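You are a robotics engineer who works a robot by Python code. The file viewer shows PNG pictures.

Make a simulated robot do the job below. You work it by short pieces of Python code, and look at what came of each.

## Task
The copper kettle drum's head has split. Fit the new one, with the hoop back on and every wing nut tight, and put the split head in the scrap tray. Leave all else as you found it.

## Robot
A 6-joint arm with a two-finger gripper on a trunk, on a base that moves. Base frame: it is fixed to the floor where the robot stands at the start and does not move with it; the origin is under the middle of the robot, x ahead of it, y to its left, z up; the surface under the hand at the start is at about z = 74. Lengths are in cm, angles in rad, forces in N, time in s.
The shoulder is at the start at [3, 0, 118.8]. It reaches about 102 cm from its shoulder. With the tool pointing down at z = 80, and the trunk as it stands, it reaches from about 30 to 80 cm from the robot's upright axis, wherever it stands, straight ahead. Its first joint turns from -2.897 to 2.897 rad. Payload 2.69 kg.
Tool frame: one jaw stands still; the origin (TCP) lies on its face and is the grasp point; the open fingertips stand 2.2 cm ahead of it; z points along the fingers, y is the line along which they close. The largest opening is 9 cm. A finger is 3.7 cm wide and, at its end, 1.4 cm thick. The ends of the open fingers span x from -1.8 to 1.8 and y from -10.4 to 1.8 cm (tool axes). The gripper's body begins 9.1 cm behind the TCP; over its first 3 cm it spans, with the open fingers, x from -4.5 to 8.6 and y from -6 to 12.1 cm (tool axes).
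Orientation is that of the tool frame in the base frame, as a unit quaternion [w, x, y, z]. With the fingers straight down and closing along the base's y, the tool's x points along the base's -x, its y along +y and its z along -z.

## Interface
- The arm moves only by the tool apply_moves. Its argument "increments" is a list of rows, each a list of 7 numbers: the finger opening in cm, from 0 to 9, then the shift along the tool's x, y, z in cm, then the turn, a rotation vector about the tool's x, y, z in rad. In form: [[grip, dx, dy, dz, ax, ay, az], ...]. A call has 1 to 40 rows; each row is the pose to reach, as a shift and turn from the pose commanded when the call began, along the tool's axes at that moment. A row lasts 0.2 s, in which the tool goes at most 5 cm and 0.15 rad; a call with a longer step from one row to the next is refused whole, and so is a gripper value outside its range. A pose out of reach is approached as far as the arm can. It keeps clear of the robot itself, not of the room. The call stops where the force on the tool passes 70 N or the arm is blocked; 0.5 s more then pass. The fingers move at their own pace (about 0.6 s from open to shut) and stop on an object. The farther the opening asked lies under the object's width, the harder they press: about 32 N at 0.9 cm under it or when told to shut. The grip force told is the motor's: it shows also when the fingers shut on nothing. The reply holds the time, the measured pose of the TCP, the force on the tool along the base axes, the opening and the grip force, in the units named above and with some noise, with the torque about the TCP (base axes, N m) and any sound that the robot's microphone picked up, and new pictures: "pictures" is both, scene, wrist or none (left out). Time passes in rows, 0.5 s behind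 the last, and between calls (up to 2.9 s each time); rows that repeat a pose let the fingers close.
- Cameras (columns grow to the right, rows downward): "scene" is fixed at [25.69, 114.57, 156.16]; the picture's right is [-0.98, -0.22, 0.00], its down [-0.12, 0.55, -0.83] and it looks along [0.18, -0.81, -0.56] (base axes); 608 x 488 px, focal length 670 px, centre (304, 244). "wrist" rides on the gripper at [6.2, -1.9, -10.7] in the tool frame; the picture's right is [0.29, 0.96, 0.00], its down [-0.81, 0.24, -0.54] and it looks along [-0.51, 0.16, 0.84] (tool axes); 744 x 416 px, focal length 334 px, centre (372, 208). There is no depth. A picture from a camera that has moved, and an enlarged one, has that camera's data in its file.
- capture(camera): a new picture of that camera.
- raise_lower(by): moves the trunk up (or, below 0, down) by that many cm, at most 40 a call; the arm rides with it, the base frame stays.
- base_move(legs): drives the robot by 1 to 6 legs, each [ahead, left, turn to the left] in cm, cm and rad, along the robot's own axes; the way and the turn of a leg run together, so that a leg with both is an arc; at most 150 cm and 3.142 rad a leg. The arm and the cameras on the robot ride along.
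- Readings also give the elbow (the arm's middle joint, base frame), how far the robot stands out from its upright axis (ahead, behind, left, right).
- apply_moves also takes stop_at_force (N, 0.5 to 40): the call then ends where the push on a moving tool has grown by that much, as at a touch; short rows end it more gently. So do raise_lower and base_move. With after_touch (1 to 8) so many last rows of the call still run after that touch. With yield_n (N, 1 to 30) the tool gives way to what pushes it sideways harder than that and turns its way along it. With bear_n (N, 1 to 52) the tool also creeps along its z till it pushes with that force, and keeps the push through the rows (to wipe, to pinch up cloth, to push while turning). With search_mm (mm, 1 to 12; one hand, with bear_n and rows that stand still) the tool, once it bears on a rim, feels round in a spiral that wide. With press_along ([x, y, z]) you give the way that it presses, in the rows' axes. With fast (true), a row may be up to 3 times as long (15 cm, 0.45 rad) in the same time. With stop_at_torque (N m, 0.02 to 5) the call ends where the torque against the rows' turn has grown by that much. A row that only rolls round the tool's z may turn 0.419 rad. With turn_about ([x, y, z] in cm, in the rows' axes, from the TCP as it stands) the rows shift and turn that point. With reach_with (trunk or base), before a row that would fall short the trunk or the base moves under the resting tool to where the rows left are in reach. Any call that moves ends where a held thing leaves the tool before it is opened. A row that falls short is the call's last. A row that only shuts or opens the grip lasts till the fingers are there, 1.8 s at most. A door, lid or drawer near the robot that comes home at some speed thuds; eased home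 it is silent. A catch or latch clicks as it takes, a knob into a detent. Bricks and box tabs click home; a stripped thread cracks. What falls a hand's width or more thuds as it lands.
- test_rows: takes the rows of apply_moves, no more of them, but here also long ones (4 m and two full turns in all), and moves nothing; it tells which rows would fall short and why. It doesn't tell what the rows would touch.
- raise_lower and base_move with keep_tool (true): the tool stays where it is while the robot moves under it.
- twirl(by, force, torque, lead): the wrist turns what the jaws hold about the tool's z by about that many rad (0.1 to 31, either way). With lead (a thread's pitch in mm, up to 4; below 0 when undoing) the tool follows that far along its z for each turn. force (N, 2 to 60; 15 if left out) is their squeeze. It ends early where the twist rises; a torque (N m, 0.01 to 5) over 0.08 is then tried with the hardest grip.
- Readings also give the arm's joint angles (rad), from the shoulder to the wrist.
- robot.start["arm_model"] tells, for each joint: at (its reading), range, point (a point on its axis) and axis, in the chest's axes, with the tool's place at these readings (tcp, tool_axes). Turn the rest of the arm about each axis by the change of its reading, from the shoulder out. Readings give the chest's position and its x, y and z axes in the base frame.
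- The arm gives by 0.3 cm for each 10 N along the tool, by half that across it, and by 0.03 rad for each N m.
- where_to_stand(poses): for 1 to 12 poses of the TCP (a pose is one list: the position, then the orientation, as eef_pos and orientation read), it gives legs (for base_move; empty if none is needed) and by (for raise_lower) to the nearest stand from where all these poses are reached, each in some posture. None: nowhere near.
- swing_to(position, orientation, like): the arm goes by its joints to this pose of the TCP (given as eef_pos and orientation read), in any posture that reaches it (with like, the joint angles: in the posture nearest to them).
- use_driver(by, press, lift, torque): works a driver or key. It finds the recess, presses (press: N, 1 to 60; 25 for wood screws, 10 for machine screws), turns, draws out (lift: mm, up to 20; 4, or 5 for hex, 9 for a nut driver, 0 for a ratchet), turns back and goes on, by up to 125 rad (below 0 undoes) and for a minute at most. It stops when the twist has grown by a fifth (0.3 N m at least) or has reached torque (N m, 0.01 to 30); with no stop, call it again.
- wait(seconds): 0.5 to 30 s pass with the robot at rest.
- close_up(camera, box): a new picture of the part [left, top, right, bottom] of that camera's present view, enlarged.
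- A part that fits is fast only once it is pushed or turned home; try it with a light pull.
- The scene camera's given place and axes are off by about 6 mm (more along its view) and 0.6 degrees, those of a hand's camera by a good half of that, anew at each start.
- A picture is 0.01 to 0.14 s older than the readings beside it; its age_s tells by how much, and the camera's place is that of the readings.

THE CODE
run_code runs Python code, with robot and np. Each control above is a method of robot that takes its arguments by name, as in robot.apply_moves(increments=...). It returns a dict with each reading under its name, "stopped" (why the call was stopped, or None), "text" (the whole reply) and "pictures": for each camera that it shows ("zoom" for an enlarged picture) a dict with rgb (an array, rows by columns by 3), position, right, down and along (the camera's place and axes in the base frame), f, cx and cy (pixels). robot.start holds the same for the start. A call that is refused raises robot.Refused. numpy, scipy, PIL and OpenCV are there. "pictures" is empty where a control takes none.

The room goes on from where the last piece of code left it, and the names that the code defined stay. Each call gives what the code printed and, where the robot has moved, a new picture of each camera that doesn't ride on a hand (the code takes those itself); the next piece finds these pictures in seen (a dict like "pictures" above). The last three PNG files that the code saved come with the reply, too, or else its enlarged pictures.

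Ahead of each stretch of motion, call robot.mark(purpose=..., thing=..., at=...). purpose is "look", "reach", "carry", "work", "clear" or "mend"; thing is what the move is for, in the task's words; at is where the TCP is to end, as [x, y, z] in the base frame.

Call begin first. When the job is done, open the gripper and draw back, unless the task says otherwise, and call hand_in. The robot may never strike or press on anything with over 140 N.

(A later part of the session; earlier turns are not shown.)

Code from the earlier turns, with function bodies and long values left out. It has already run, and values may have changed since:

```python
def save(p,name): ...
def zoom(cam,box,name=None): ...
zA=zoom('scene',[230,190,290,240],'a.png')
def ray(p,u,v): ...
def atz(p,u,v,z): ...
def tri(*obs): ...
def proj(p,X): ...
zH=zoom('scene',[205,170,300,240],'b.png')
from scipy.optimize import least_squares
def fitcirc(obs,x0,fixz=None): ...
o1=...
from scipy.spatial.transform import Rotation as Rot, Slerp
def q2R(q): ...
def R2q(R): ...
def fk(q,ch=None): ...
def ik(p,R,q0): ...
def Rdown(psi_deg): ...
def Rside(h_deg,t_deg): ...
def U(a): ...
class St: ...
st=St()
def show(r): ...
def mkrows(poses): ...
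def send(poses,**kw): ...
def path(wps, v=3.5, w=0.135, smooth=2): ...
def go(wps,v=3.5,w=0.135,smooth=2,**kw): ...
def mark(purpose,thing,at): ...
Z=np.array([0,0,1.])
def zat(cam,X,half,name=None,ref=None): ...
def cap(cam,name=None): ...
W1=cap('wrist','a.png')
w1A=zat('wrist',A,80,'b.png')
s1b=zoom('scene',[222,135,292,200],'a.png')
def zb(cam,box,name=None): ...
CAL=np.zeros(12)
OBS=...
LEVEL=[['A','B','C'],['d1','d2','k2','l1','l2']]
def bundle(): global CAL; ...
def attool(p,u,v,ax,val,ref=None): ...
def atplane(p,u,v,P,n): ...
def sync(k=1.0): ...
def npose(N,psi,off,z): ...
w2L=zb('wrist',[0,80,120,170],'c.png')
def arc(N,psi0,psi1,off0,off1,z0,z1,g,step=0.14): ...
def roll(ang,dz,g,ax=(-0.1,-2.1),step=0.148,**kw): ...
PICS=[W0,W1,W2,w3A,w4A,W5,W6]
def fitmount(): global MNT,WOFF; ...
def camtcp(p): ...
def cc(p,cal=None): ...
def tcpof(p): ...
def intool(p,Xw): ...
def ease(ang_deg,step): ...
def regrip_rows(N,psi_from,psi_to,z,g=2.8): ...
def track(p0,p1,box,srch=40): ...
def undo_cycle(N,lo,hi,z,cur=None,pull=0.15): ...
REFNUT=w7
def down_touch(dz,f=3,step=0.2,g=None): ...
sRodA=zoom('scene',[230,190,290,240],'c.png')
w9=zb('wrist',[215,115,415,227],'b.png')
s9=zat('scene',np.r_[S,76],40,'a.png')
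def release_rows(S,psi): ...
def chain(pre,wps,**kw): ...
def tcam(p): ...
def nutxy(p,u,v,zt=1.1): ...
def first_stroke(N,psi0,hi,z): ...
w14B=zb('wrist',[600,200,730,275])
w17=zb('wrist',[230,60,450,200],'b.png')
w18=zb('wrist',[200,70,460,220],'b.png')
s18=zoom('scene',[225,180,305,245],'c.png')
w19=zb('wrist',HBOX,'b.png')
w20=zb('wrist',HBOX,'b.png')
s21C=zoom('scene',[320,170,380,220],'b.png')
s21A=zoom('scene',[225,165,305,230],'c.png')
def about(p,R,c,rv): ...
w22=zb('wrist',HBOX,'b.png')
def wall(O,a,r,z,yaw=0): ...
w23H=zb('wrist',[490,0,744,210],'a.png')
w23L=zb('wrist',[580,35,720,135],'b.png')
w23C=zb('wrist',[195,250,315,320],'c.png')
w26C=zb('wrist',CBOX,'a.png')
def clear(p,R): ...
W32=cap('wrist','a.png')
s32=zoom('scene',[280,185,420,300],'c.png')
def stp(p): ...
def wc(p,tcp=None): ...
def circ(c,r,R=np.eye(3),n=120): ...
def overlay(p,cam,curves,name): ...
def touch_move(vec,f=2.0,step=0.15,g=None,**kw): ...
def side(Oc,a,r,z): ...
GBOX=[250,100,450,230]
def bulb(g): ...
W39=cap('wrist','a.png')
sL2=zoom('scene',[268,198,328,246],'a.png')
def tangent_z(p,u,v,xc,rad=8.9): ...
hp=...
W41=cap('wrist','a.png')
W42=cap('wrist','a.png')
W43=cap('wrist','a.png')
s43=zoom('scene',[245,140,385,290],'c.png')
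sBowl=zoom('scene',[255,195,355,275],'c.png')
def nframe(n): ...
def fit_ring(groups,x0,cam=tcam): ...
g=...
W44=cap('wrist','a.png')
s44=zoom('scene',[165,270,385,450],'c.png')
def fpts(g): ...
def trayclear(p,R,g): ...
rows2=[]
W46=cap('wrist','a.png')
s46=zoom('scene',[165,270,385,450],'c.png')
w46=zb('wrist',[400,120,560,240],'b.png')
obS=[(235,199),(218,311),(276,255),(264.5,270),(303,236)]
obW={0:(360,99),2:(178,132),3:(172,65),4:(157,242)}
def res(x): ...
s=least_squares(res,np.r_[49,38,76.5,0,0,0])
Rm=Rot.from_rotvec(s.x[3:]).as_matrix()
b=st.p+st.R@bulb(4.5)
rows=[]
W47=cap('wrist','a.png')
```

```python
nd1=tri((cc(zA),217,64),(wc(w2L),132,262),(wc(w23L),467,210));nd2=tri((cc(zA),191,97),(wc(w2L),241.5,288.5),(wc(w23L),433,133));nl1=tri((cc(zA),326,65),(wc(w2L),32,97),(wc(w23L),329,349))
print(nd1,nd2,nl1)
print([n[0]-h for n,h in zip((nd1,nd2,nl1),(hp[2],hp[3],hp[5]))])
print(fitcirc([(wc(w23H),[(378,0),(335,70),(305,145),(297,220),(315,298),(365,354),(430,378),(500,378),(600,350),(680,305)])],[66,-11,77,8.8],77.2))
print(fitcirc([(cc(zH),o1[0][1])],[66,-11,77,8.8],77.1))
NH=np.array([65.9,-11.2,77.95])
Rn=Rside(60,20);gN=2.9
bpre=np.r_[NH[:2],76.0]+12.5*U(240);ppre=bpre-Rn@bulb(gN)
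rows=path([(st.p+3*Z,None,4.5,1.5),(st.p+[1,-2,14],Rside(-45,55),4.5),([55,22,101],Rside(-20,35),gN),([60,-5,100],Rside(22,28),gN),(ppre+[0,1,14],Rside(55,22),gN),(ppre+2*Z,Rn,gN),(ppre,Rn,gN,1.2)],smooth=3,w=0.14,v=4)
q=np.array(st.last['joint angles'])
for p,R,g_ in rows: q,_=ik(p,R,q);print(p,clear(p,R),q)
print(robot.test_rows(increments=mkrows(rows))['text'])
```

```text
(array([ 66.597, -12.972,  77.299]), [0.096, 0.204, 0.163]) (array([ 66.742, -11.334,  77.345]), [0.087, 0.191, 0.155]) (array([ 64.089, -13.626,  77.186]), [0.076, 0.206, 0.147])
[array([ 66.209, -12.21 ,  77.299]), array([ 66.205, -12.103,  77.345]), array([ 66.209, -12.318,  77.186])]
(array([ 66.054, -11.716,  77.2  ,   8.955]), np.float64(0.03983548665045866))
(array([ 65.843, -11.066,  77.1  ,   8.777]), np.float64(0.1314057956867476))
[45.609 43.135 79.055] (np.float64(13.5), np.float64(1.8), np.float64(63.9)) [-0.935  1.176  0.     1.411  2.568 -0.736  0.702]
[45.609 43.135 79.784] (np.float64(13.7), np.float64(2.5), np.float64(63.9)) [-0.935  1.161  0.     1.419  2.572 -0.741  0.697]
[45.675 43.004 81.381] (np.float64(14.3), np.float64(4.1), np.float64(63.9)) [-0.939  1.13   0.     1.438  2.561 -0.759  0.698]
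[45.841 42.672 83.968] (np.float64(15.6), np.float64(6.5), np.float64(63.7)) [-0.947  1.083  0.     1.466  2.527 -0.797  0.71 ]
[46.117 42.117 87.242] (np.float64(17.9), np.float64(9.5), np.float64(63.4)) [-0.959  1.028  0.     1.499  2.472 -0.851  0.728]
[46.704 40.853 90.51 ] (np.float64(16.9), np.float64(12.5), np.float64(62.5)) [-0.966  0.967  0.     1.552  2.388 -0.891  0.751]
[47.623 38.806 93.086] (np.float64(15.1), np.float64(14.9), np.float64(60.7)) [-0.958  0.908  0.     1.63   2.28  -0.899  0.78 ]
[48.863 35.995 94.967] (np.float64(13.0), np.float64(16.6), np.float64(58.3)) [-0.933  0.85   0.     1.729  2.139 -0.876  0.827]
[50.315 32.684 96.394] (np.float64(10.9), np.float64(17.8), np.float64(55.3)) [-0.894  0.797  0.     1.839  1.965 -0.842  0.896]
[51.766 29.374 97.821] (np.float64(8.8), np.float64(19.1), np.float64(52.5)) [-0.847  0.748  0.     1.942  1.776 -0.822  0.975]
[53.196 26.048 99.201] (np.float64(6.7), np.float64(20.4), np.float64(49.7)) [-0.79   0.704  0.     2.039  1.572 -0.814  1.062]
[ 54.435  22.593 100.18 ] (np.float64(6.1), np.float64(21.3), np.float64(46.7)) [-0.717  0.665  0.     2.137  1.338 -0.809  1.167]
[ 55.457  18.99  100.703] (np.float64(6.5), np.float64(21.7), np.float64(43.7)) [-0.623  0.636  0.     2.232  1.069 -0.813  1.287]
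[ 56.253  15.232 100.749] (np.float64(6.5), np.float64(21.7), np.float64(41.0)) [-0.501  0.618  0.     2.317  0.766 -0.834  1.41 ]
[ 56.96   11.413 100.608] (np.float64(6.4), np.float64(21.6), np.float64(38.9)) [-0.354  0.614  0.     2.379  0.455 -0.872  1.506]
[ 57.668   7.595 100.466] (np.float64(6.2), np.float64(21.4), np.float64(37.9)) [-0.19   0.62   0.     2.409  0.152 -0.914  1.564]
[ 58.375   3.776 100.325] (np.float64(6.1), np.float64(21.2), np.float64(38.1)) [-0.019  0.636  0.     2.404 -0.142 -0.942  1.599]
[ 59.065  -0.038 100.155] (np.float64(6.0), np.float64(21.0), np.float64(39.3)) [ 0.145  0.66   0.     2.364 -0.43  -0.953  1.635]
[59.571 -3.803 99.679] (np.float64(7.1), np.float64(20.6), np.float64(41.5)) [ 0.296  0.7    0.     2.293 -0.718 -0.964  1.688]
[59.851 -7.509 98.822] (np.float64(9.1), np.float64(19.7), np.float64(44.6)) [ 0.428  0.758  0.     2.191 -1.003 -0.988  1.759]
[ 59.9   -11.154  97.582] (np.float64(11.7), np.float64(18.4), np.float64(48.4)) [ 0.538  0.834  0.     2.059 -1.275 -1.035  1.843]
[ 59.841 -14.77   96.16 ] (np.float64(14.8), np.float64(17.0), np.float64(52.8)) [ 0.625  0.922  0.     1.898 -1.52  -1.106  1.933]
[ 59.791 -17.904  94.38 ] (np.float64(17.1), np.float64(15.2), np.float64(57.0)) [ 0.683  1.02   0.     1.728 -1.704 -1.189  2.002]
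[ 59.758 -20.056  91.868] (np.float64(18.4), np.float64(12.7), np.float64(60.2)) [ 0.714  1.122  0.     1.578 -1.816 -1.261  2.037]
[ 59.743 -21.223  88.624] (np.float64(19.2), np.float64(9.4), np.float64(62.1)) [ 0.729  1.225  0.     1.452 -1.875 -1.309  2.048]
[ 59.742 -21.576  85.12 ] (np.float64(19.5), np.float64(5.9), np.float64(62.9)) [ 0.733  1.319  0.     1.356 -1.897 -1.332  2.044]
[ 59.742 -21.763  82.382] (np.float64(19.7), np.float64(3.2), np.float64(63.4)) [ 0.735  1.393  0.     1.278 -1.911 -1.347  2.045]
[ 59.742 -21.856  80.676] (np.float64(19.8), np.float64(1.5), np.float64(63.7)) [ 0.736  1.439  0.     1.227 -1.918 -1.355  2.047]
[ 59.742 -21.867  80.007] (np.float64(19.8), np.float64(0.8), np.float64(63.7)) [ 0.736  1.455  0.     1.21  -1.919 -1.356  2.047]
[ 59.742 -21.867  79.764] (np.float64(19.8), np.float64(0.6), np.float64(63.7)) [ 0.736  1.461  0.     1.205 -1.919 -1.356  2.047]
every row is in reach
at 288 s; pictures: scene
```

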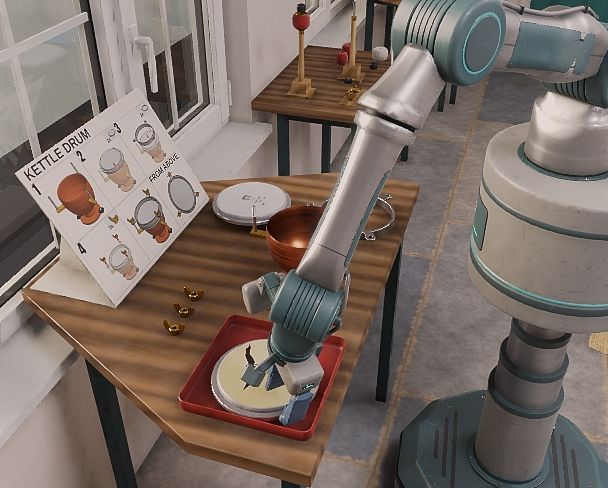

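```python
NH=np.array([66.05,-11.6,77.8])
bpre=np.r_[NH[:2],76.2]+12.7*U(240);ppre=bpre-Rn@bulb(gN)
rows=path([(st.p+3*Z,None,4.5,1.5),(st.p+[1,-2,14],Rside(-45,55),4.5),([55,22,101],Rside(-20,35),gN),([60,-5,100],Rside(22,28),gN),(ppre+[0,1,14],Rside(55,22),gN),(ppre+2*Z,Rn,gN),(ppre,Rn,gN,1.2)],smooth=3,w=0.14,v=4)
mark('reach','new head',ppre)
r=send(rows)
W48=cap('wrist','a.png');PICS.append(W48);w48=zb('wrist',[190,0,510,240],'b.png');s48=zoom('scene',[200,140,330,245],'c.png')
```

```text
t 295.3 pos [59.79, -22.42, 79.54] dpos [-0.002  0.02  -0.424] drot [ 0.008  0.001 -0.   ] F [1.0, 0.1, 0.7] T [0.02, 0.02, -0.01] open 2.8 0.1 q [0.742, 1.463, 0.0, 1.201, -1.92, -1.365, 2.049]  
   > joints allow a turn about the tool's z of: [0.873, -5.061]
at 295 s; pictures: scene, a.png, b.png, c.png
```

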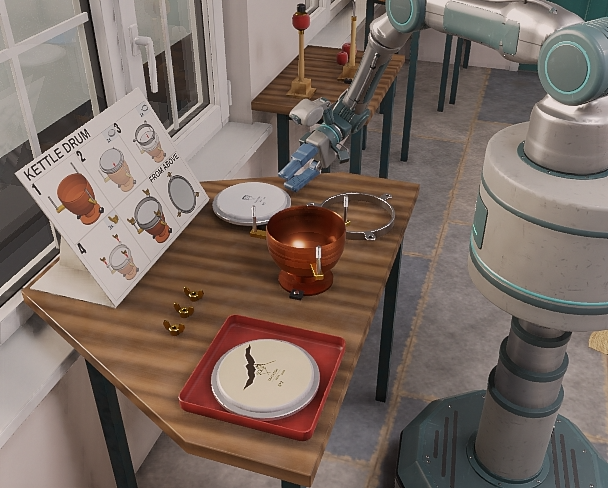

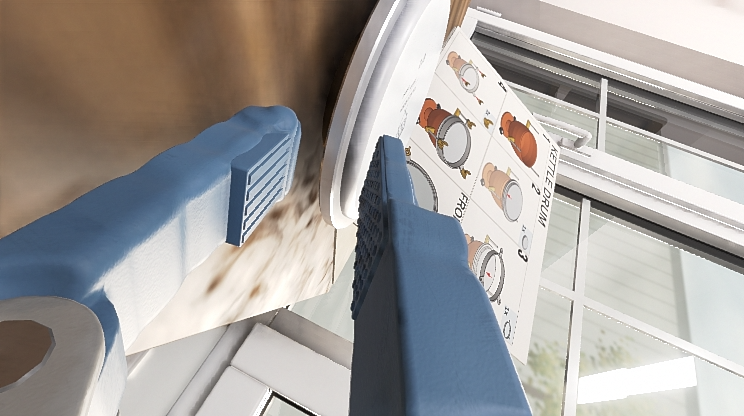

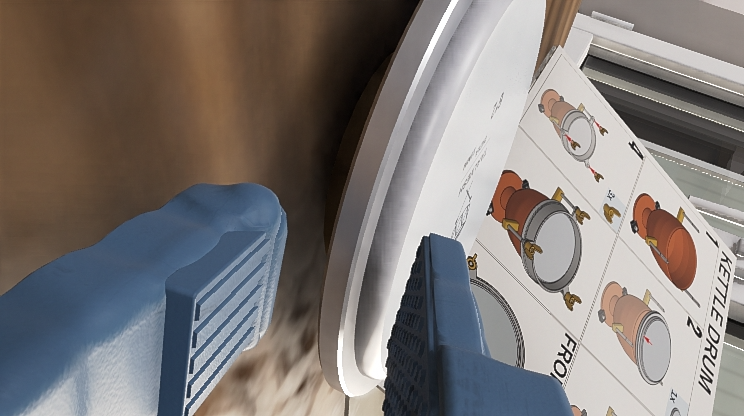

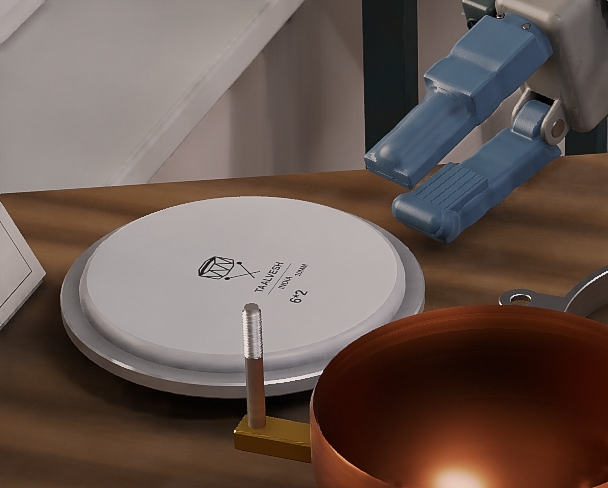

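```python
w48a=zb('wrist',[270,0,470,125]);w48b=zb('wrist',[250,120,450,235]);
def gam(p,g=0.5): q=dict(p);q['rgb']=(255*(p['rgb']/255.)**g).astype(np.uint8);return q
save(gam(w48a),'a.png');save(gam(w48b,0.7),'b.png');s48b=zoom('scene',[205,165,315,245]);save(gam(s48b,0.55),'c.png')
print(stp(W48),camtcp(W48),fk(r['joint angles'])[0],r['chest position'])
```

```text
[ 59.786 -22.334  79.591] [ 59.781 -22.229  79.654] [ 59.59  -22.126  79.89 ] [0.36, -0.23, 118.7]
at 295 s; pictures: a.png, b.png, c.png
```

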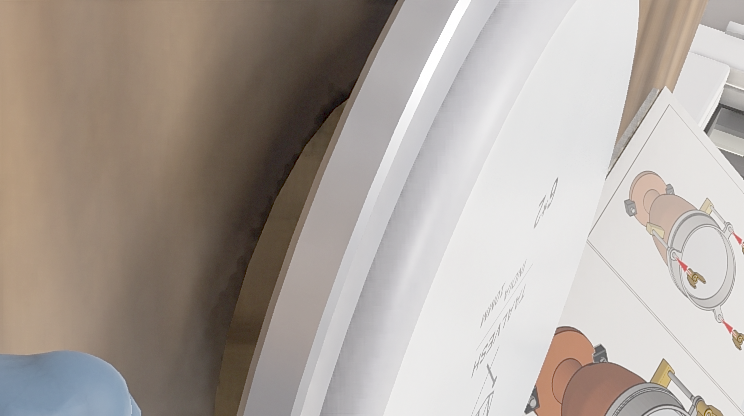

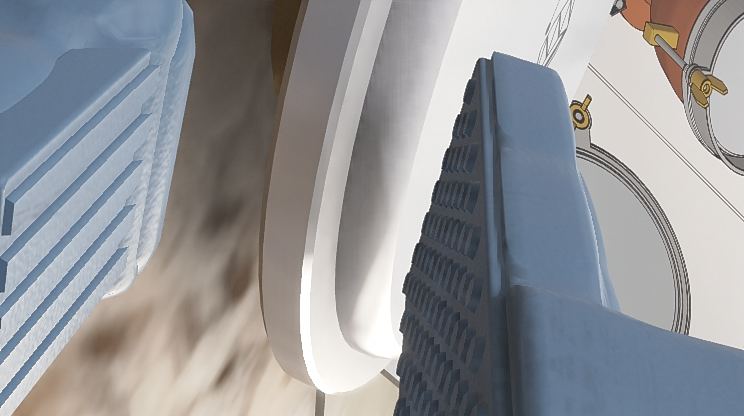

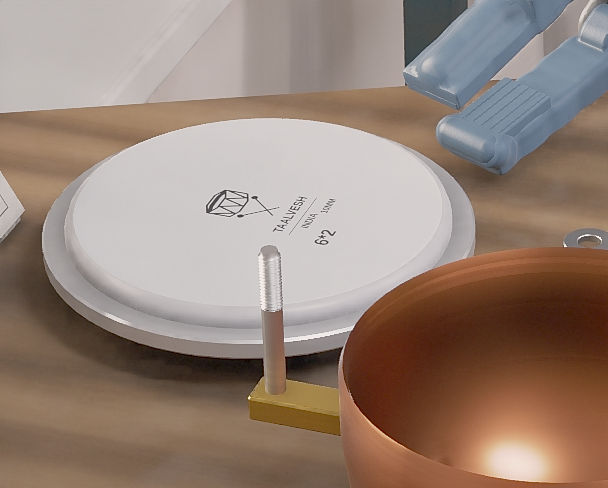

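```python
fitmount()
CAX=Rot.from_matrix([p['tR'].T@np.stack([p['right'],p['down'],p['along']],1) for p in PICS]).mean().as_matrix()
w1A['tp']=W1['tp']
OB={k:list(v) for k,v in OBS.items() if k!='ftip'}
OB['rodA']+=[(sRodA,240,156),(w17,348,256),(w18,357,335),(w19,389,338),(w22,372,338),(s48b,268,251)]
OB['rodB']=[(sBowl,388,313),(w14B,492,331),(W42,211,89),(W41,288,102),(W39,292,84)]
OB['rodC']=[(s21C,266,255),(w23C,352,346),(w26C,420,348)]
OB['nd1']+=[(w23L,467,210)];OB['nd2']+=[(w23L,433,133)];OB['nl1']+=[(w23L,329,349)]
OB['n6']+=[(w23L,160,266),(w48a,552,188)]
LV=LEVEL+[['rodA','rodB','rodC']]
TIPS=[(s1b,209,415,W1,1),(s48b,458,110,W48,1),(s48b,403,87,W48,-1),(s32,249,287,W32,1),(sL2,417,234,W39,1),(s21A,153,332,w20,1),(s9,371,331,w9,-1),(s18,146,304,w18,1),(s43,291,90,W43,1),(s44,254,184,W44,1)]
RING=[(0,w48a,[(404,5),(355,100),(310,200),(272,305),(243,410)]),(1,w48a,[(455,5),(408,100),(365,200),(326,305),(296,410)]),
 (0,w48b,[(305,10),(283,100),(268,200),(262,290),(275,355)]),(1,w48b,[(357,10),(330,110),(310,210),(301,310),(310,375)]),
 (1,w23H,[(378,0),(335,70),(305,145),(297,220),(315,298)]),(1,s48b,[(50,272),(82,303),(150,330),(250,343),(330,338)]),(0,s48b,[(70,308),(130,339),(200,354),(255,358),(325,354)])]
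def isS(p): return abs(p['position'][1]-114.57)<0.01
def key(p): return tuple(p['position'])
ST={}
for p in [o[0] for v in OB.values() for o in v]+[t[3] for t in TIPS]+[x[1] for x in RING]:
    if not isS(p) and key(p) not in ST:
        Rm=Rot.from_matrix([np.stack([p['right'],p['down'],p['along']],1)@CAX.T,p['tR']]).mean().as_matrix();ST[key(p)]=(len(ST),stp(p),Rm)
names=list(OB);ns=len(ST)
def unpack(x): return x[:12],x[12:12+6*ns].reshape(-1,6),dict(zip(names,x[12+6*ns:-8].reshape(-1,3))),x[-8:-3],x[-3:]
def res(x,verbose=False):
    cal,sd,Xp,rg,tip=unpack(x);out=[cal[:3]/.25,cal[3:6]/.005,cal[6:9]/.5,cal[9:]/.008,(sd[:,:3]/.07).ravel(),(sd[:,3:]/.0015).ravel(),(tip-[1.75,0.08,2.15])/[.12,.08,.08],[(rg[4]-.48)/.1]]
    Mw=Rot.from_rotvec(cal[3:6]).as_matrix()@CAX;Ms=Rot.from_rotvec(cal[9:]).as_matrix();dR=Rot.from_rotvec(sd[:,3:]).as_matrix()
    def pose(p): i,t,Rm=ST[key(p)];return t+sd[i,:3],dR[i]@Rm
    def ry(p,u,v):
        d=np.array([(u-p['cx'])/p['f'],(v-p['cy'])/p['f'],1]);d/=np.linalg.norm(d)
        if isS(p): return p['position']+cal[6:9],Ms@(p['right']*d[0]+p['down']*d[1]+p['along']*d[2])
        t,Rm=pose(p);return t+Rm@(MNT+cal[:3]),Rm@Mw@d
    def perp(P,o,d): d=d/np.linalg.norm(d);e=P-o;return e-d*(d@e)
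    for n in names:
        e=[perp(Xp[n],*ry(*ob)) for ob in OB[n]];out+=[k/.03 for k in e]
        if verbose: print(n,Xp[n],np.linalg.norm(e,axis=1))
    for L in LV: z=np.array([Xp[n][2] for n in L]);out.append((z-z.mean())/.02)
    for p,u,v,w_,sg in TIPS:
        t,Rm=pose(w_);e=perp(t+Rm@(tip*[sg,1,1]),*ry(p,u,v));out.append(e/.08)
        if verbose: print('tip',e)
    t,Rm=pose(w1A);out.append(perp(t+Rm@tip,*ry(w1A,527,208))/.04)
    for k,p,pts in RING:
        z=rg[2]+0.15+k*rg[4];ee=[]
        for u,v in pts:
            o,d=ry(p,u,v);P=o+d*(z-o[2])/d[2];e=P[:2]-rg[:2];rr=np.linalg.norm(e);tn=np.array([-e[1],e[0],0])/rr;nn=np.cross(d,tn);nn/=np.linalg.norm(nn)
            ee.append((rr-rg[3])*abs(nn[:2]@e/rr))
        out.append(np.array(ee)/.03)
        if verbose: print('ring',np.array(ee))
    return np.concatenate(out)
x0=np.r_[CAL,np.zeros(6*ns),np.ravel([tri(*[((cc(p) if isS(p) else wc(p)),u,v) for p,u,v in OB[n]])[0] for n in names]),66,-11.6,76.2,8.9,.48,1.75,.08,2.15]
s=least_squares(res,x0,loss='soft_l1',f_scale=1.5,max_nfev=25,x_scale='jac')
cal,sd,XP,rg,tip=unpack(s.x);res(s.x,True);print('old',CAL,'\nnew',cal,'\nring',rg,'tip',tip,'cost',s.cost,len(s.fun),sd.std(0),sd[ST[key(W48)][0]])
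```

```text
[  6.154  -1.863 -10.675   0.005  -0.099   0.027] [0.077 0.072 0.085]
A [59.046  9.05  89.348] [0.052 0.004 0.027 0.014]
B [44.093 19.654 89.345] [0.017 0.015 0.033]
C [42.349  1.422 89.34 ] [0.012 0.018]
d1 [48.916  9.213 86.738] [0.008 0.011 0.012 0.002]
d2 [49.058 10.781 86.74 ] [0.007 0.008 0.017 0.005]
k1 [52.556  9.818 86.745] [0.024 0.018 0.042 0.022]
k2 [47.906  7.022 86.737] [0.004 0.011 0.012]
l1 [46.395  8.654 86.737] [0.005 0.01  0.01 ]
l2 [46.69  11.795 86.74 ] [0.009 0.004 0.01 ]
ct [53.587  4.666 86.763] [0.003 0.003]
Aw1 [58.918  7.514 90.579] [0.027 0.025 0.013 0.022]
Aw2 [59.231 10.586 90.534] [0.013 0.008 0.017 0.005]
n6 [62.805 -9.693 77.864] [0.035 0.01  0.027 0.028 0.017]
nd1 [ 66.452 -12.564  77.859] [0.01  0.004 0.011]
nd2 [ 66.612 -10.991  77.856] [0.004 0.01  0.007]
nl1 [ 63.938 -13.105  77.857] [0.001 0.007 0.007]
rodA [59.091  9.041 89.03 ] [0.025 0.032 0.017 0.01  0.003 0.024 0.014 0.041 0.004 0.008 0.007 0.009
 0.048]
rodB [44.125 19.682 89.033] [0.017 0.009 0.016 0.014 0.014]
rodC [42.362  1.408 89.042] [0.011 0.013 0.001]
tip [-0.001  0.008 -0.014]
tip [ 0.03   0.018 -0.018]
tip [-0.101 -0.026 -0.003]
tip [ 0.098 -0.048  0.089]
tip [-0.043 -0.019  0.015]
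tip [-0.019  0.006 -0.019]
tip [ 0.05  -0.031  0.06 ]
tip [0.079 0.024 0.004]
tip [-0.029  0.007 -0.024]
tip [-0.069  0.143 -0.174]
ring [-0.044 -0.019  0.02   0.03   0.005]
ring [ 0.003 -0.001 -0.001 -0.005 -0.053]
ring [-0.001  0.007 -0.016  0.002 -0.014]
ring [ 0.008  0.012  0.008 -0.001  0.011]
ring [ 0.003 -0.023  0.012 -0.025  0.007]
ring [ 0.012 -0.002 -0.074 -0.005  0.149]
ring [ 0.026 -0.031 -0.04   0.028  0.175]
old [-0.252  0.282  0.195 -0.004 -0.001  0.01   0.189 -0.796  0.398  0.011
  0.    -0.001] 
new [-0.141  0.4    0.061  0.002 -0.004  0.008 -0.142  0.267 -0.332  0.001
  0.002  0.003] 
ring [ 66.113 -11.714  76.159   8.954   0.669] tip [1.547 0.14  2.224] cost 59.67917335567735 461 [0.042 0.032 0.046 0.    0.    0.001] [ 0.021 -0.016 -0.011 -0.    -0.     0.   ]
at 295 s; pictures: none, as the robot has not moved
```

```python
CAL=cal.copy();ref=atz(tcam(REFNUT),376,190,1.1);print('nut ref',ref)
ROD={k:XP['rod'+k] for k in 'ABC'};O=np.r_[np.mean(list(ROD.values()),0)[:2],0];print(O)
NH=np.array([66.1,-11.75,77.86])
print([round(np.linalg.norm(atz(wc(p),u,v,74.0)[:2]-NH[:2]),2) for p,u,v in[(w48a,347,100),(w48a,310,142),(w48a,270,215),(w48a,240,295),(w48a,222,370),(w48b,272,50),(w48b,276,95)]])
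hc,hn=fit_ring(g,[-0.7,-5,7,0,0.6,7.8,7.8,7.4])
cv=[(circ([*NH[:2],76.22],8.78),'lime'),(circ([*NH[:2],77.86],7.45),'red'),(stp(W48)+fpts(2.8)@W48['tR'].T,'yellow')]
overlay(gam(w48),wc(w48),cv,'a.png');s48c=zoom('scene',[275,155,335,203]);overlay(gam(s48c,.7),cc(s48c),cv+[(stp(W48)+(circ([1.5,0,0]+bulb(2.8),0.7,np.array([[0,1,0],[0,0,1],[1,0,0]]).T,20))@W48['tR'].T,'cyan')],'b.png')
for t in (14,17,20):
    Rk=Rside(60,t);print(t,((fpts(2.8)-bulb(2.8))@Rk.T)[:,2].min(),Rk@(np.array([0,0,2.2])-bulb(2.8)))
```

```text
nut ref [ 0.043 -1.996  1.1  ]
[48.526 10.044  0.   ]
[np.float64(4.48), np.float64(4.46), np.float64(4.45), np.float64(4.43), np.float64(4.4), np.float64(4.44), np.float64(4.47)]
centre [-0.495 -5.347  5.951] normal [-0.1    0.845  0.525] sag 31.85107917578979 radii [7.844 8.112 7.806] res [-0. -1. -1.  1. -1. -1.  1.  0.  0.  2.  2. -0. -0. -1. -0.  2.  1.  0.
 -1. -1.  0.  0. -0. -1.  3.  1. -2. -1.  3. -0. -1.  1.  0.  1. -0. -2.]
14 -1.229031677661941 [0.955 1.654 3.131]
17 -1.2249124754301992 [1.036 1.794 3.027]
20 -1.2174358732459258 [1.114 1.929 2.914]
at 295 s; pictures: a.png, b.png
```

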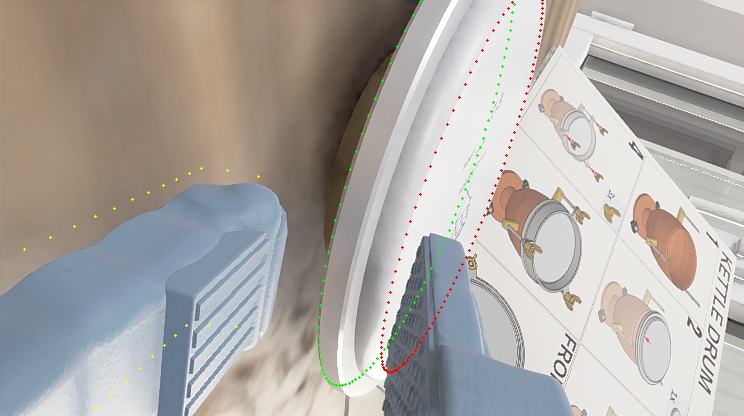

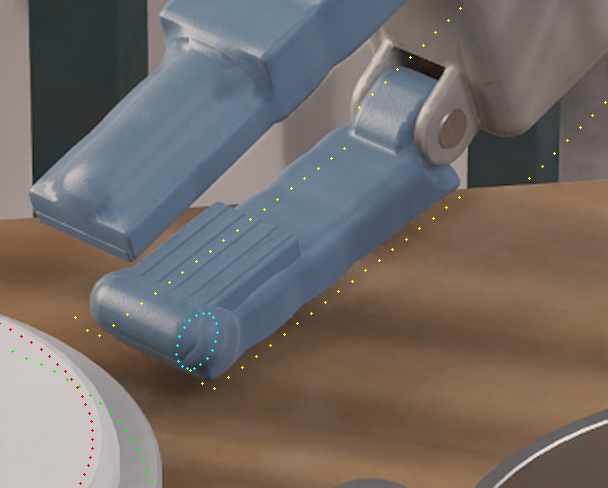

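```python
sync(0.8);st.p=stp(W48)
def bpose(c,a,r,z,t,g): Rk=Rside(a-180,t);return np.r_[c[:2],z]+r*U(a)-Rk@bulb(g),Rk,g
wps=[bpose(NH,240,11.0,75.36,14,2.8)+(0.7,),bpose(NH,240,9.8,75.3,14,2.8)+(0.5,),bpose(NH,240,7.15,75.3,14,2.8)+(0.5,)]
wps=[(p,R,2.9,v) for p,R,_,v in wps]
mark('reach','new head',wps[-1][0])
r=go(wps,w=0.05,smooth=1,stop_at_force=3.5)
W49=cap('wrist','a.png');PICS.append(W49);w49=zb('wrist',[220,60,470,290],'b.png');s49=zoom('scene',[205,165,315,245],'c.png')
print(track(s48b,s49,(200,185,260,225)))
```

```text
t 298.0 pos [62.5, -18.1, 78.95] dpos [ 0.087  0.036 -0.013] drot [0.005 0.004 0.001] F [-0.5, -0.7, 0.1] T [0.02, 0.01, -0.01] open 2.8 0.0 q [0.672, 1.524, 0.0, 1.155, -1.813, -1.419, 2.033]  
   > joints allow a turn about the tool's z of: [0.873, -5.061]
(array([-0.062,  0.062]), np.float32(0.99449086))
at 298 s; pictures: scene, a.png, b.png, c.png
```

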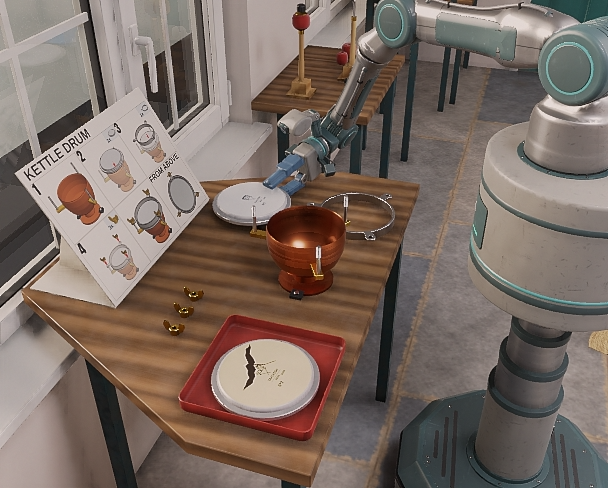

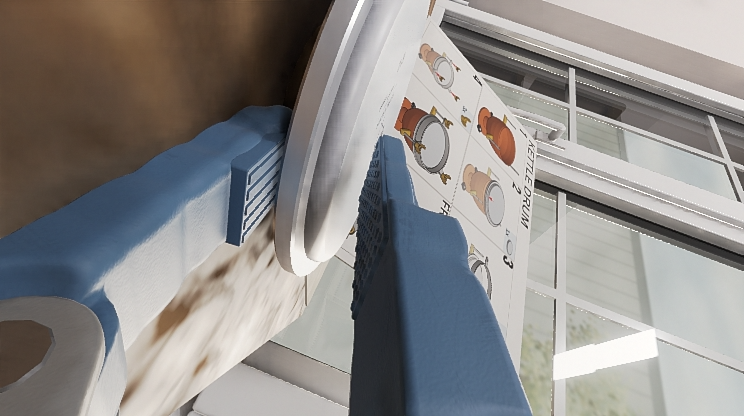

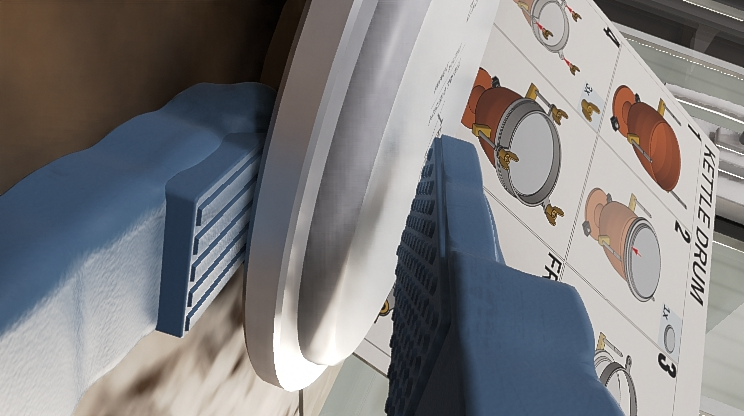

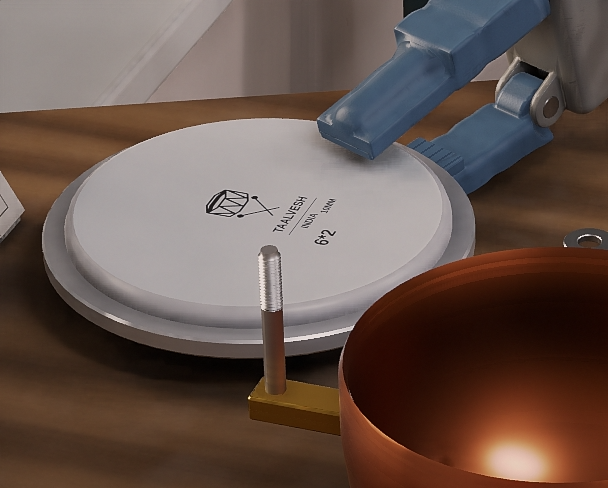

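```python
PV=np.r_[NH[:2],77.8]-4.45*U(240)
def arcpt(a,rr,hh): a=np.radians(a);return PV+(rr*np.cos(a)-hh*np.sin(a))*U(240)+(rr*np.sin(a)+hh*np.cos(a))*Z
rows=[]
for a,t,g_ in[(0.5,14,2.8),(4,12,2.45),(9,9,2.1),(14,6,1.75)]:
    Rk=Rside(60,t);rows.append((arcpt(a,11.6,-2.3)-Rk@bulb(g_),Rk,g_))
print([round((p+fpts(g_)@R.T)[:,2].min(),2) for p,R,g_ in rows])
rows.append((rows[-1][0],rows[-1][1],0.0))
mark('reach','new head',rows[-1][0])
r=send(rows)
W50=cap('wrist','a.png');PICS.append(W50);w50=zb('wrist',GBOX,'b.png');s50=zoom('scene',[205,155,315,235],'c.png')
print(arcpt(17,12.3,-0.15),st.p)
```

```text
[np.float64(74.37), np.float64(75.09), np.float64(75.35), np.float64(75.48)]
t 299.9 pos [62.24, -18.6, 80.96] dpos [0.148 0.091 0.053] drot [ 0.009 -0.004  0.002] F [0.6, 0.2, 2.1] T [0.36, -0.18, 0.0] open 1.1 31.4 q [0.691, 1.566, 0.0, 1.101, -1.765, -1.564, 2.035]  
   > joints allow a turn about the tool's z of: [0.873, -5.061]
[ 62.422 -18.121  81.253] [ 62.092 -18.691  80.907]
at 300 s; pictures: scene, a.png, b.png, c.png
```

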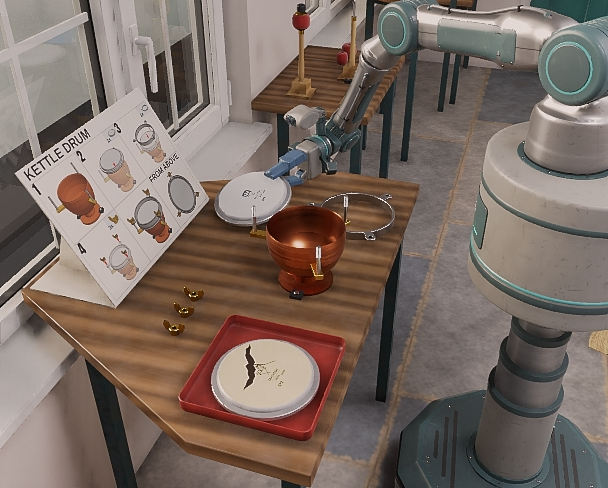

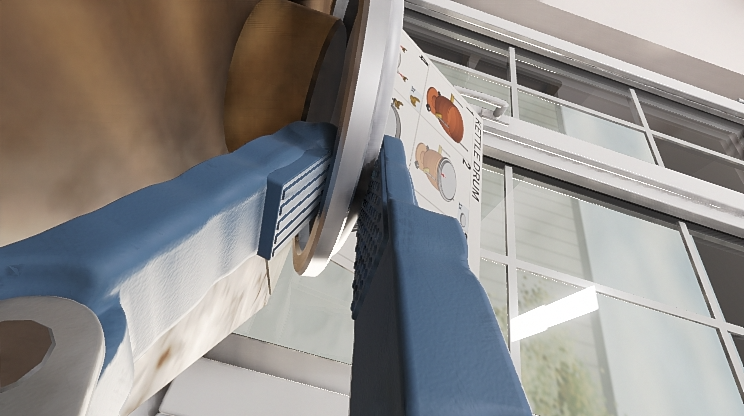

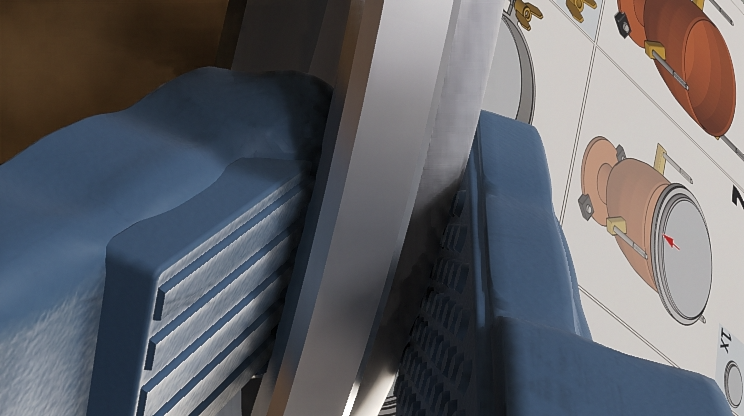

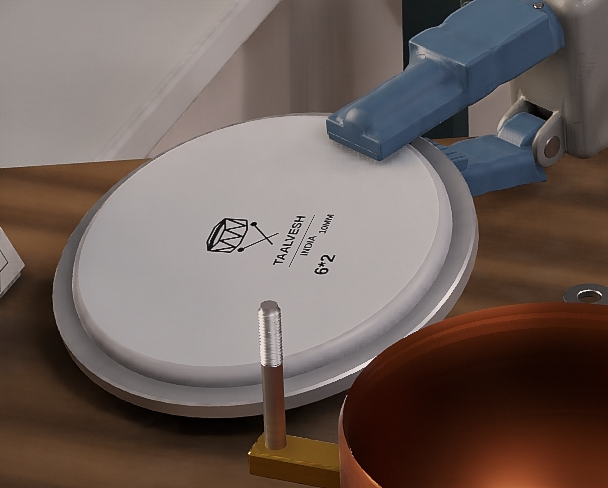

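```python
rows=[]
for k in (0.15,0.35,0.55,0.75,0.9,1):
    rows.append((arcpt(15+14*k,12.8-0.3*k,-0.15),Rside(60,6-12*k),0.0))
rows.append((rows[-1][0]+0.6*Z,rows[-1][1],0.0))
print([round((p+fpts(0.8)@R.T)[:,2].min(),2) for p,R,g_ in rows],robot.test_rows(increments=mkrows(rows))['text'])
mark('carry','new head',rows[-1][0])
r=send(rows,stop_at_force=8)
W51=cap('wrist','a.png');PICS.append(W51);w51=zb('wrist',GBOX,'b.png');s51=zoom('scene',[205,150,315,235],'c.png')
```

```text
[np.float64(75.68), np.float64(75.87), np.float64(75.98), np.float64(75.9), np.float64(75.84), np.float64(75.8), np.float64(76.4)] every row is in reach
t 301.9 pos [62.8, -17.38, 84.27] dpos [-0.022  0.047 -0.059] drot [ 0.001  0.001 -0.001] F [-0.4, -0.4, -0.2] T [-0.04, 0.04, 0.04] open 0.67 31.5 q [0.668, 1.599, 0.0, 1.077, -1.653, -1.731, 2.037]  
   > joints allow a turn about the tool's z of: [0.873, -5.061]
at 302 s; pictures: scene, a.png, b.png, c.png
```

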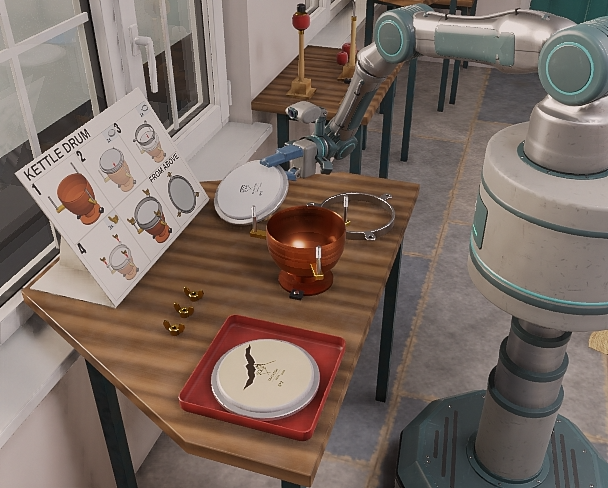

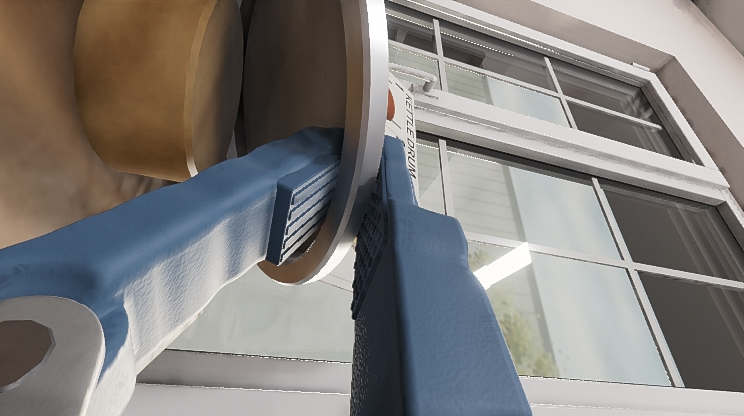

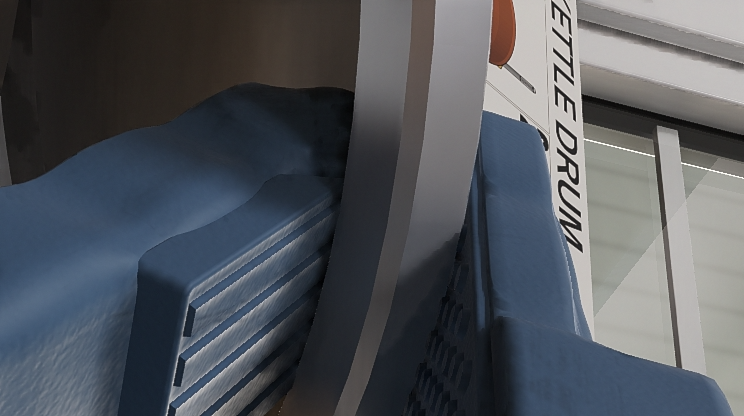

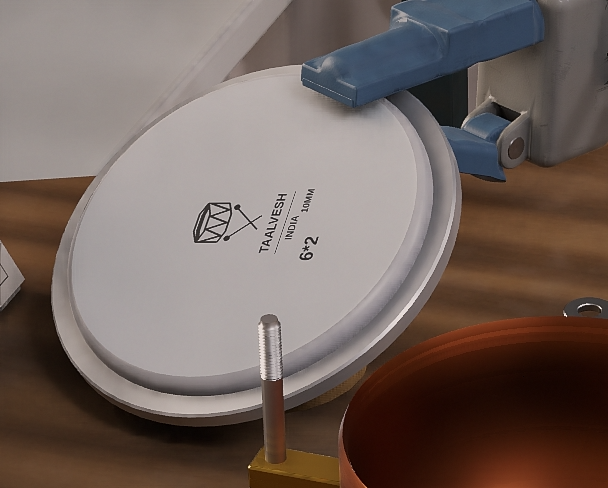

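```python
hc=np.array([0,-5.4,6.3]);hn=np.array([0,0.85,0.53]);hn/=np.linalg.norm(hn)
Rd=Rside(90,-10);pd=side(O,270,6.45,95.0)
rows=path([(st.p+2*Z,None,0.0,1.0),([62.8,-18,99.5],Rside(63,-10),0.0),(pd+[2,-2,6],Rside(86,-10),0.0),(pd+3.5*Z,Rd,0.0,2),(pd,Rd,0.0,1.2)],v=3,smooth=3,w=0.1)
q=np.array(st.last['joint angles'])
def rodclear(P): return min(np.hypot(np.linalg.norm(P[:,:2]-v[:2],axis=1),np.maximum(P[:,2]-89.05,0)).min()-0.4 for v in ROD.values())
out=[]
for p,R,g_ in rows:
    q,_=ik(p,R,q);P=p+np.vstack([circ(hc,rr,nframe(hn)) for rr in (8.95,8,7,6,5,4)])@R.T;out.append(round(rodclear(P),1))
print(out,q,robot.test_rows(increments=mkrows(rows))['text'])
assert min(out)>0.6
mark('carry','new head',pd)
r=send(rows)
W52=cap('wrist');PICS.append(W52);w52a=zb('wrist',[150,0,420,150],'a.png');w52b=zb('wrist',[150,150,420,300],'b.png');s52=zoom('scene',[245,170,365,290],'c.png')
```

```text
[np.float64(12.8), np.float64(12.8), np.float64(12.8), np.float64(12.8), np.float64(12.8), np.float64(12.8), np.float64(12.5), np.float64(11.7), np.float64(10.0), np.float64(7.5), np.float64(5.1), np.float64(3.6), np.float64(3.5), np.float64(4.5), np.float64(5.3), np.float64(5.6), np.float64(3.7), np.float64(2.2), np.float64(1.2), np.float64(1.2), np.float64(1.2), np.float64(1.2)] [ 0.412  1.267  0.     1.718 -1.952 -1.806  1.718] every row is in reach
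t 306.6 pos [48.51, 3.67, 95.09] dpos [-0.016  0.076  0.09 ] drot [-0.     0.003  0.   ] F [0.1, 0.6, -0.1] T [-0.03, 0.05, -0.01] open 0.67 32.0 q [0.41, 1.255, 0.0, 1.738, -1.953, -1.801, 1.707]  
   > joints allow a turn about the tool's z of: [1.222, -4.712]
at 307 s; pictures: scene, a.png, b.png, c.png
```

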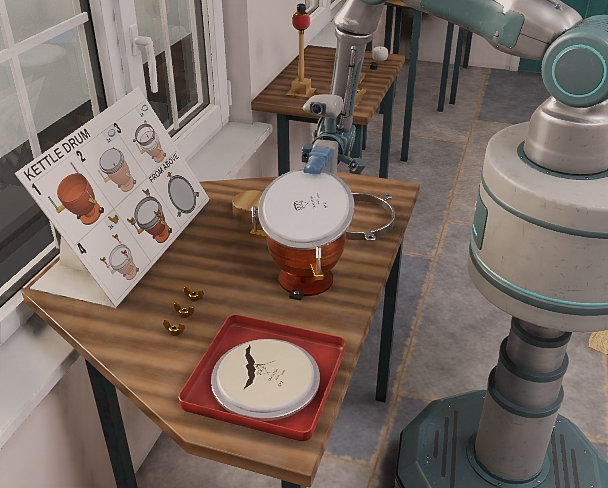

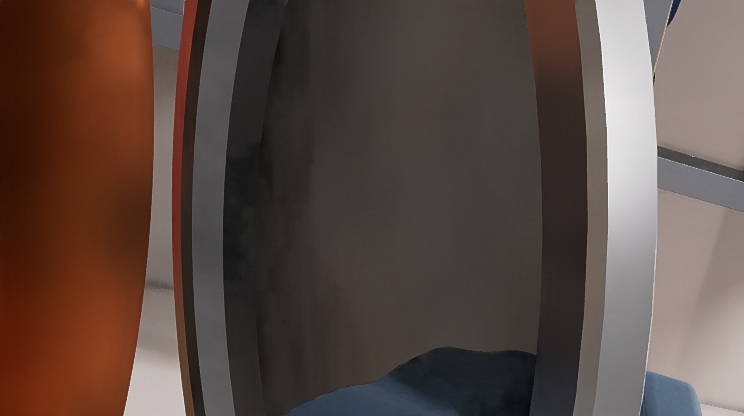

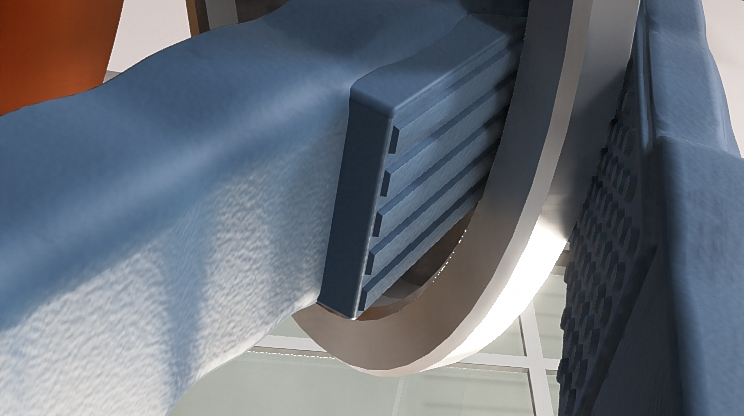

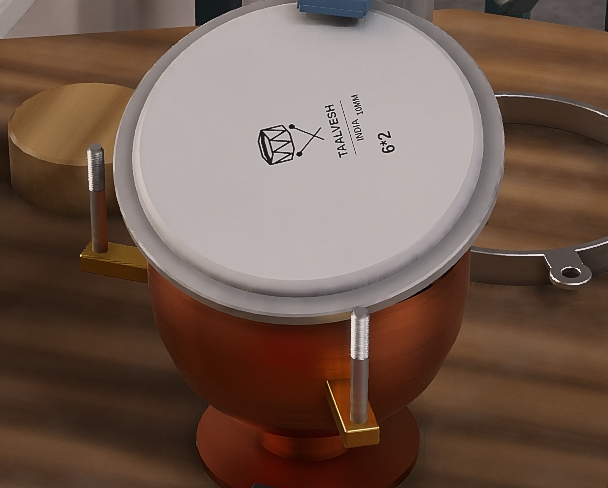

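```python
def sc_in_tool(p,w_):
    c=cc(p);T=stp(w_);Rm=w_['tR']
    return dict(position=Rm.T@(c['position']-T),right=Rm.T@c['right'],down=Rm.T@c['down'],along=Rm.T@c['along'],f=p['f'],cx=p['cx'],cy=p['cy'])
g2=[(0,0,[(w52a,[(575,10),(584,120),(587,230),(582,330),(574,410),(197,10),(185,110),(180,210),(183,320),(191,410)]),(w52b,[(571,10),(553,110),(524,210),(487,290),(440,347),(380,369),(335,358)])]),
    (1,0,[(w52a,[(525,10),(537,120),(542,230),(539,330),(211,10),(197,110),(191,210),(194,320),(203,410)]),(w52b,[(476,210),(450,262),(415,300),(375,320)])]),
    (8.95,0.7,[(s52,[(113,165),(120,115),(150,62),(200,22),(420,12),(475,60),(501,115),(503,160),(119,205)])]),
    (8.95,0.15,[(s52,[(190,296),(250,319),(310,324),(400,304),(455,265)]),(w52a,[(597,10),(605,120),(607,230),(603,330),(595,410)])])]
hc,hn=fit_ring(g2,[0,-5.4,6.3,0,0.62,8.75,7.85],cam=lambda p: sc_in_tool(p,W52) if isS(p) else tcam(p))
T=stp(W52);Rm=W52['tR'];cw=T+Rm@hc;nw=Rm@hn;print('world',cw,nw,'O',O,'T',T,st.p)
e=np.array([0,1.,0]);e-=nw*(e@nw);e/=np.linalg.norm(e)
print('far inner bottom',cw+7.84*e-O,'far inner top',cw+7.75*e+1.45*nw-O,'near inner bottom',cw-7.84*e-O,'bulb',T+Rm@bulb(0.67)-O)
overlay(w52a,wc(w52a),[(circ([*O[:2],86.68],7.4),'cyan'),(circ(cw,7.84,nframe(nw) if 0 else Rm@nframe(hn)),'yellow')],'a.png')
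overlay(s52,cc(s52),[(circ([*O[:2],86.68],7.4),'cyan'),(circ(cw+0.7*nw,8.95,Rm@nframe(hn)),'lime'),(circ(cw+1.55*nw,7.45,Rm@nframe(hn)),'red')],'c.png')
```

```text
centre [ 0.008 -5.519  5.937] normal [-0.004  0.832  0.554] sag 33.666890049226595 radii [8.782 7.916] res [-0. -1.  0. -0.  0. -2.  0.  2.  2.  3. -1. -0.  0.  1. -0. -2.  3.  1.
 -1.  0.  1. -3. -2. -0. -0. -0. -0.  1. -1.  0. -1.  2.  5.  5.  6.  3.
  2.  1. -1.  1.  1.  2.  5.  4. -0. -1. -1.  0.  1.]
world [48.486 10.447 90.643] [0.006 0.402 0.916] O [48.526 10.044  0.   ] T [48.508  3.643 95.049] [48.526  3.594 95.   ]
far inner bottom [-0.062  7.582 87.493] far inner top [-0.053  8.083 88.857] near inner bottom [-0.018 -6.776 93.793] bulb [-0.021 -5.589 93.801]
at 307 s; pictures: a.png, c.png
```

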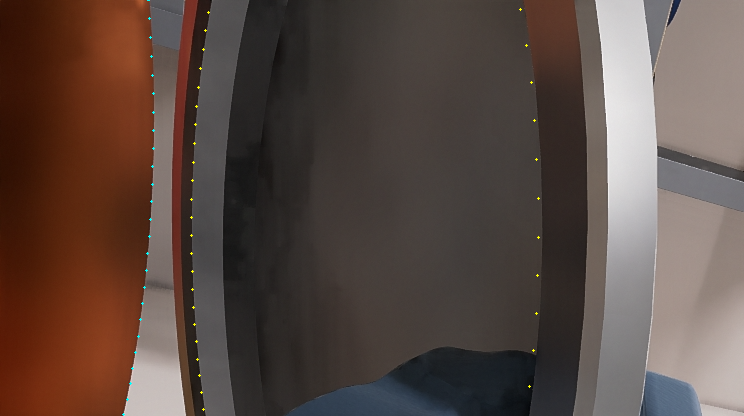

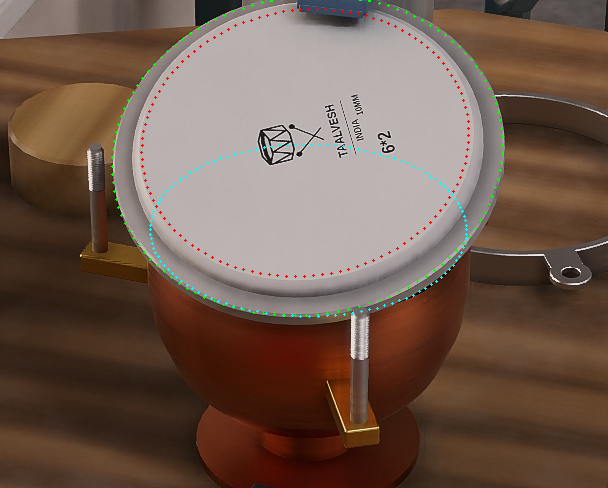

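```python
p=st.p+[0.04,0.38,-0.5]
mark('carry','new head',p-2.1*Z)
r=send([(p,Rd,0.0),(p-0.7*Z,Rd,0.0),(p-1.4*Z,Rd,0.0)],stop_at_force=2.5)
if not r['stopped']: r=touch_move(-1.3*Z,f=2.0,step=0.18)
W53=cap('wrist','b.png');PICS.append(W53);w53a=zb('wrist',[150,0,420,150],'a.png');s53=zoom('scene',[245,180,365,305],'c.png')
```

```text
t 308.1 pos [48.63, 4.0, 93.2] dpos [0.064 0.026 0.1  ] drot [-0.  0.  0.] F [0.1, 0.4, -0.9] T [-0.05, 0.0, 0.02] open 0.67 31.8 q [0.405, 1.299, 0.0, 1.705, -1.95, -1.796, 1.698]  
   > joints allow a turn about the tool's z of: [1.222, -4.712]
t 310.2 pos [48.46, 3.95, 92.31] dpos [-0.106 -0.024  0.51 ] drot [ 0.007 -0.     0.003] F [0.5, -0.7, 0.1] T [0.09, -0.01, 0.03] open 0.67 32.1 q [0.403, 1.325, 0.0, 1.684, -1.951, -1.801, 1.693] STOP stopped in row 8: the force on the tool changed by as much as was asked; the commanded pose now lies on the row's line, as far along as the tool got
   > joints allow a turn about the tool's z of: [1.222, -4.712]
   > stopped in row 8: the force on the tool changed by as much as was asked; the commanded pose now lies on the row's line, as far along as the tool got
at 310 s; pictures: scene, b.png, a.png, c.png
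```

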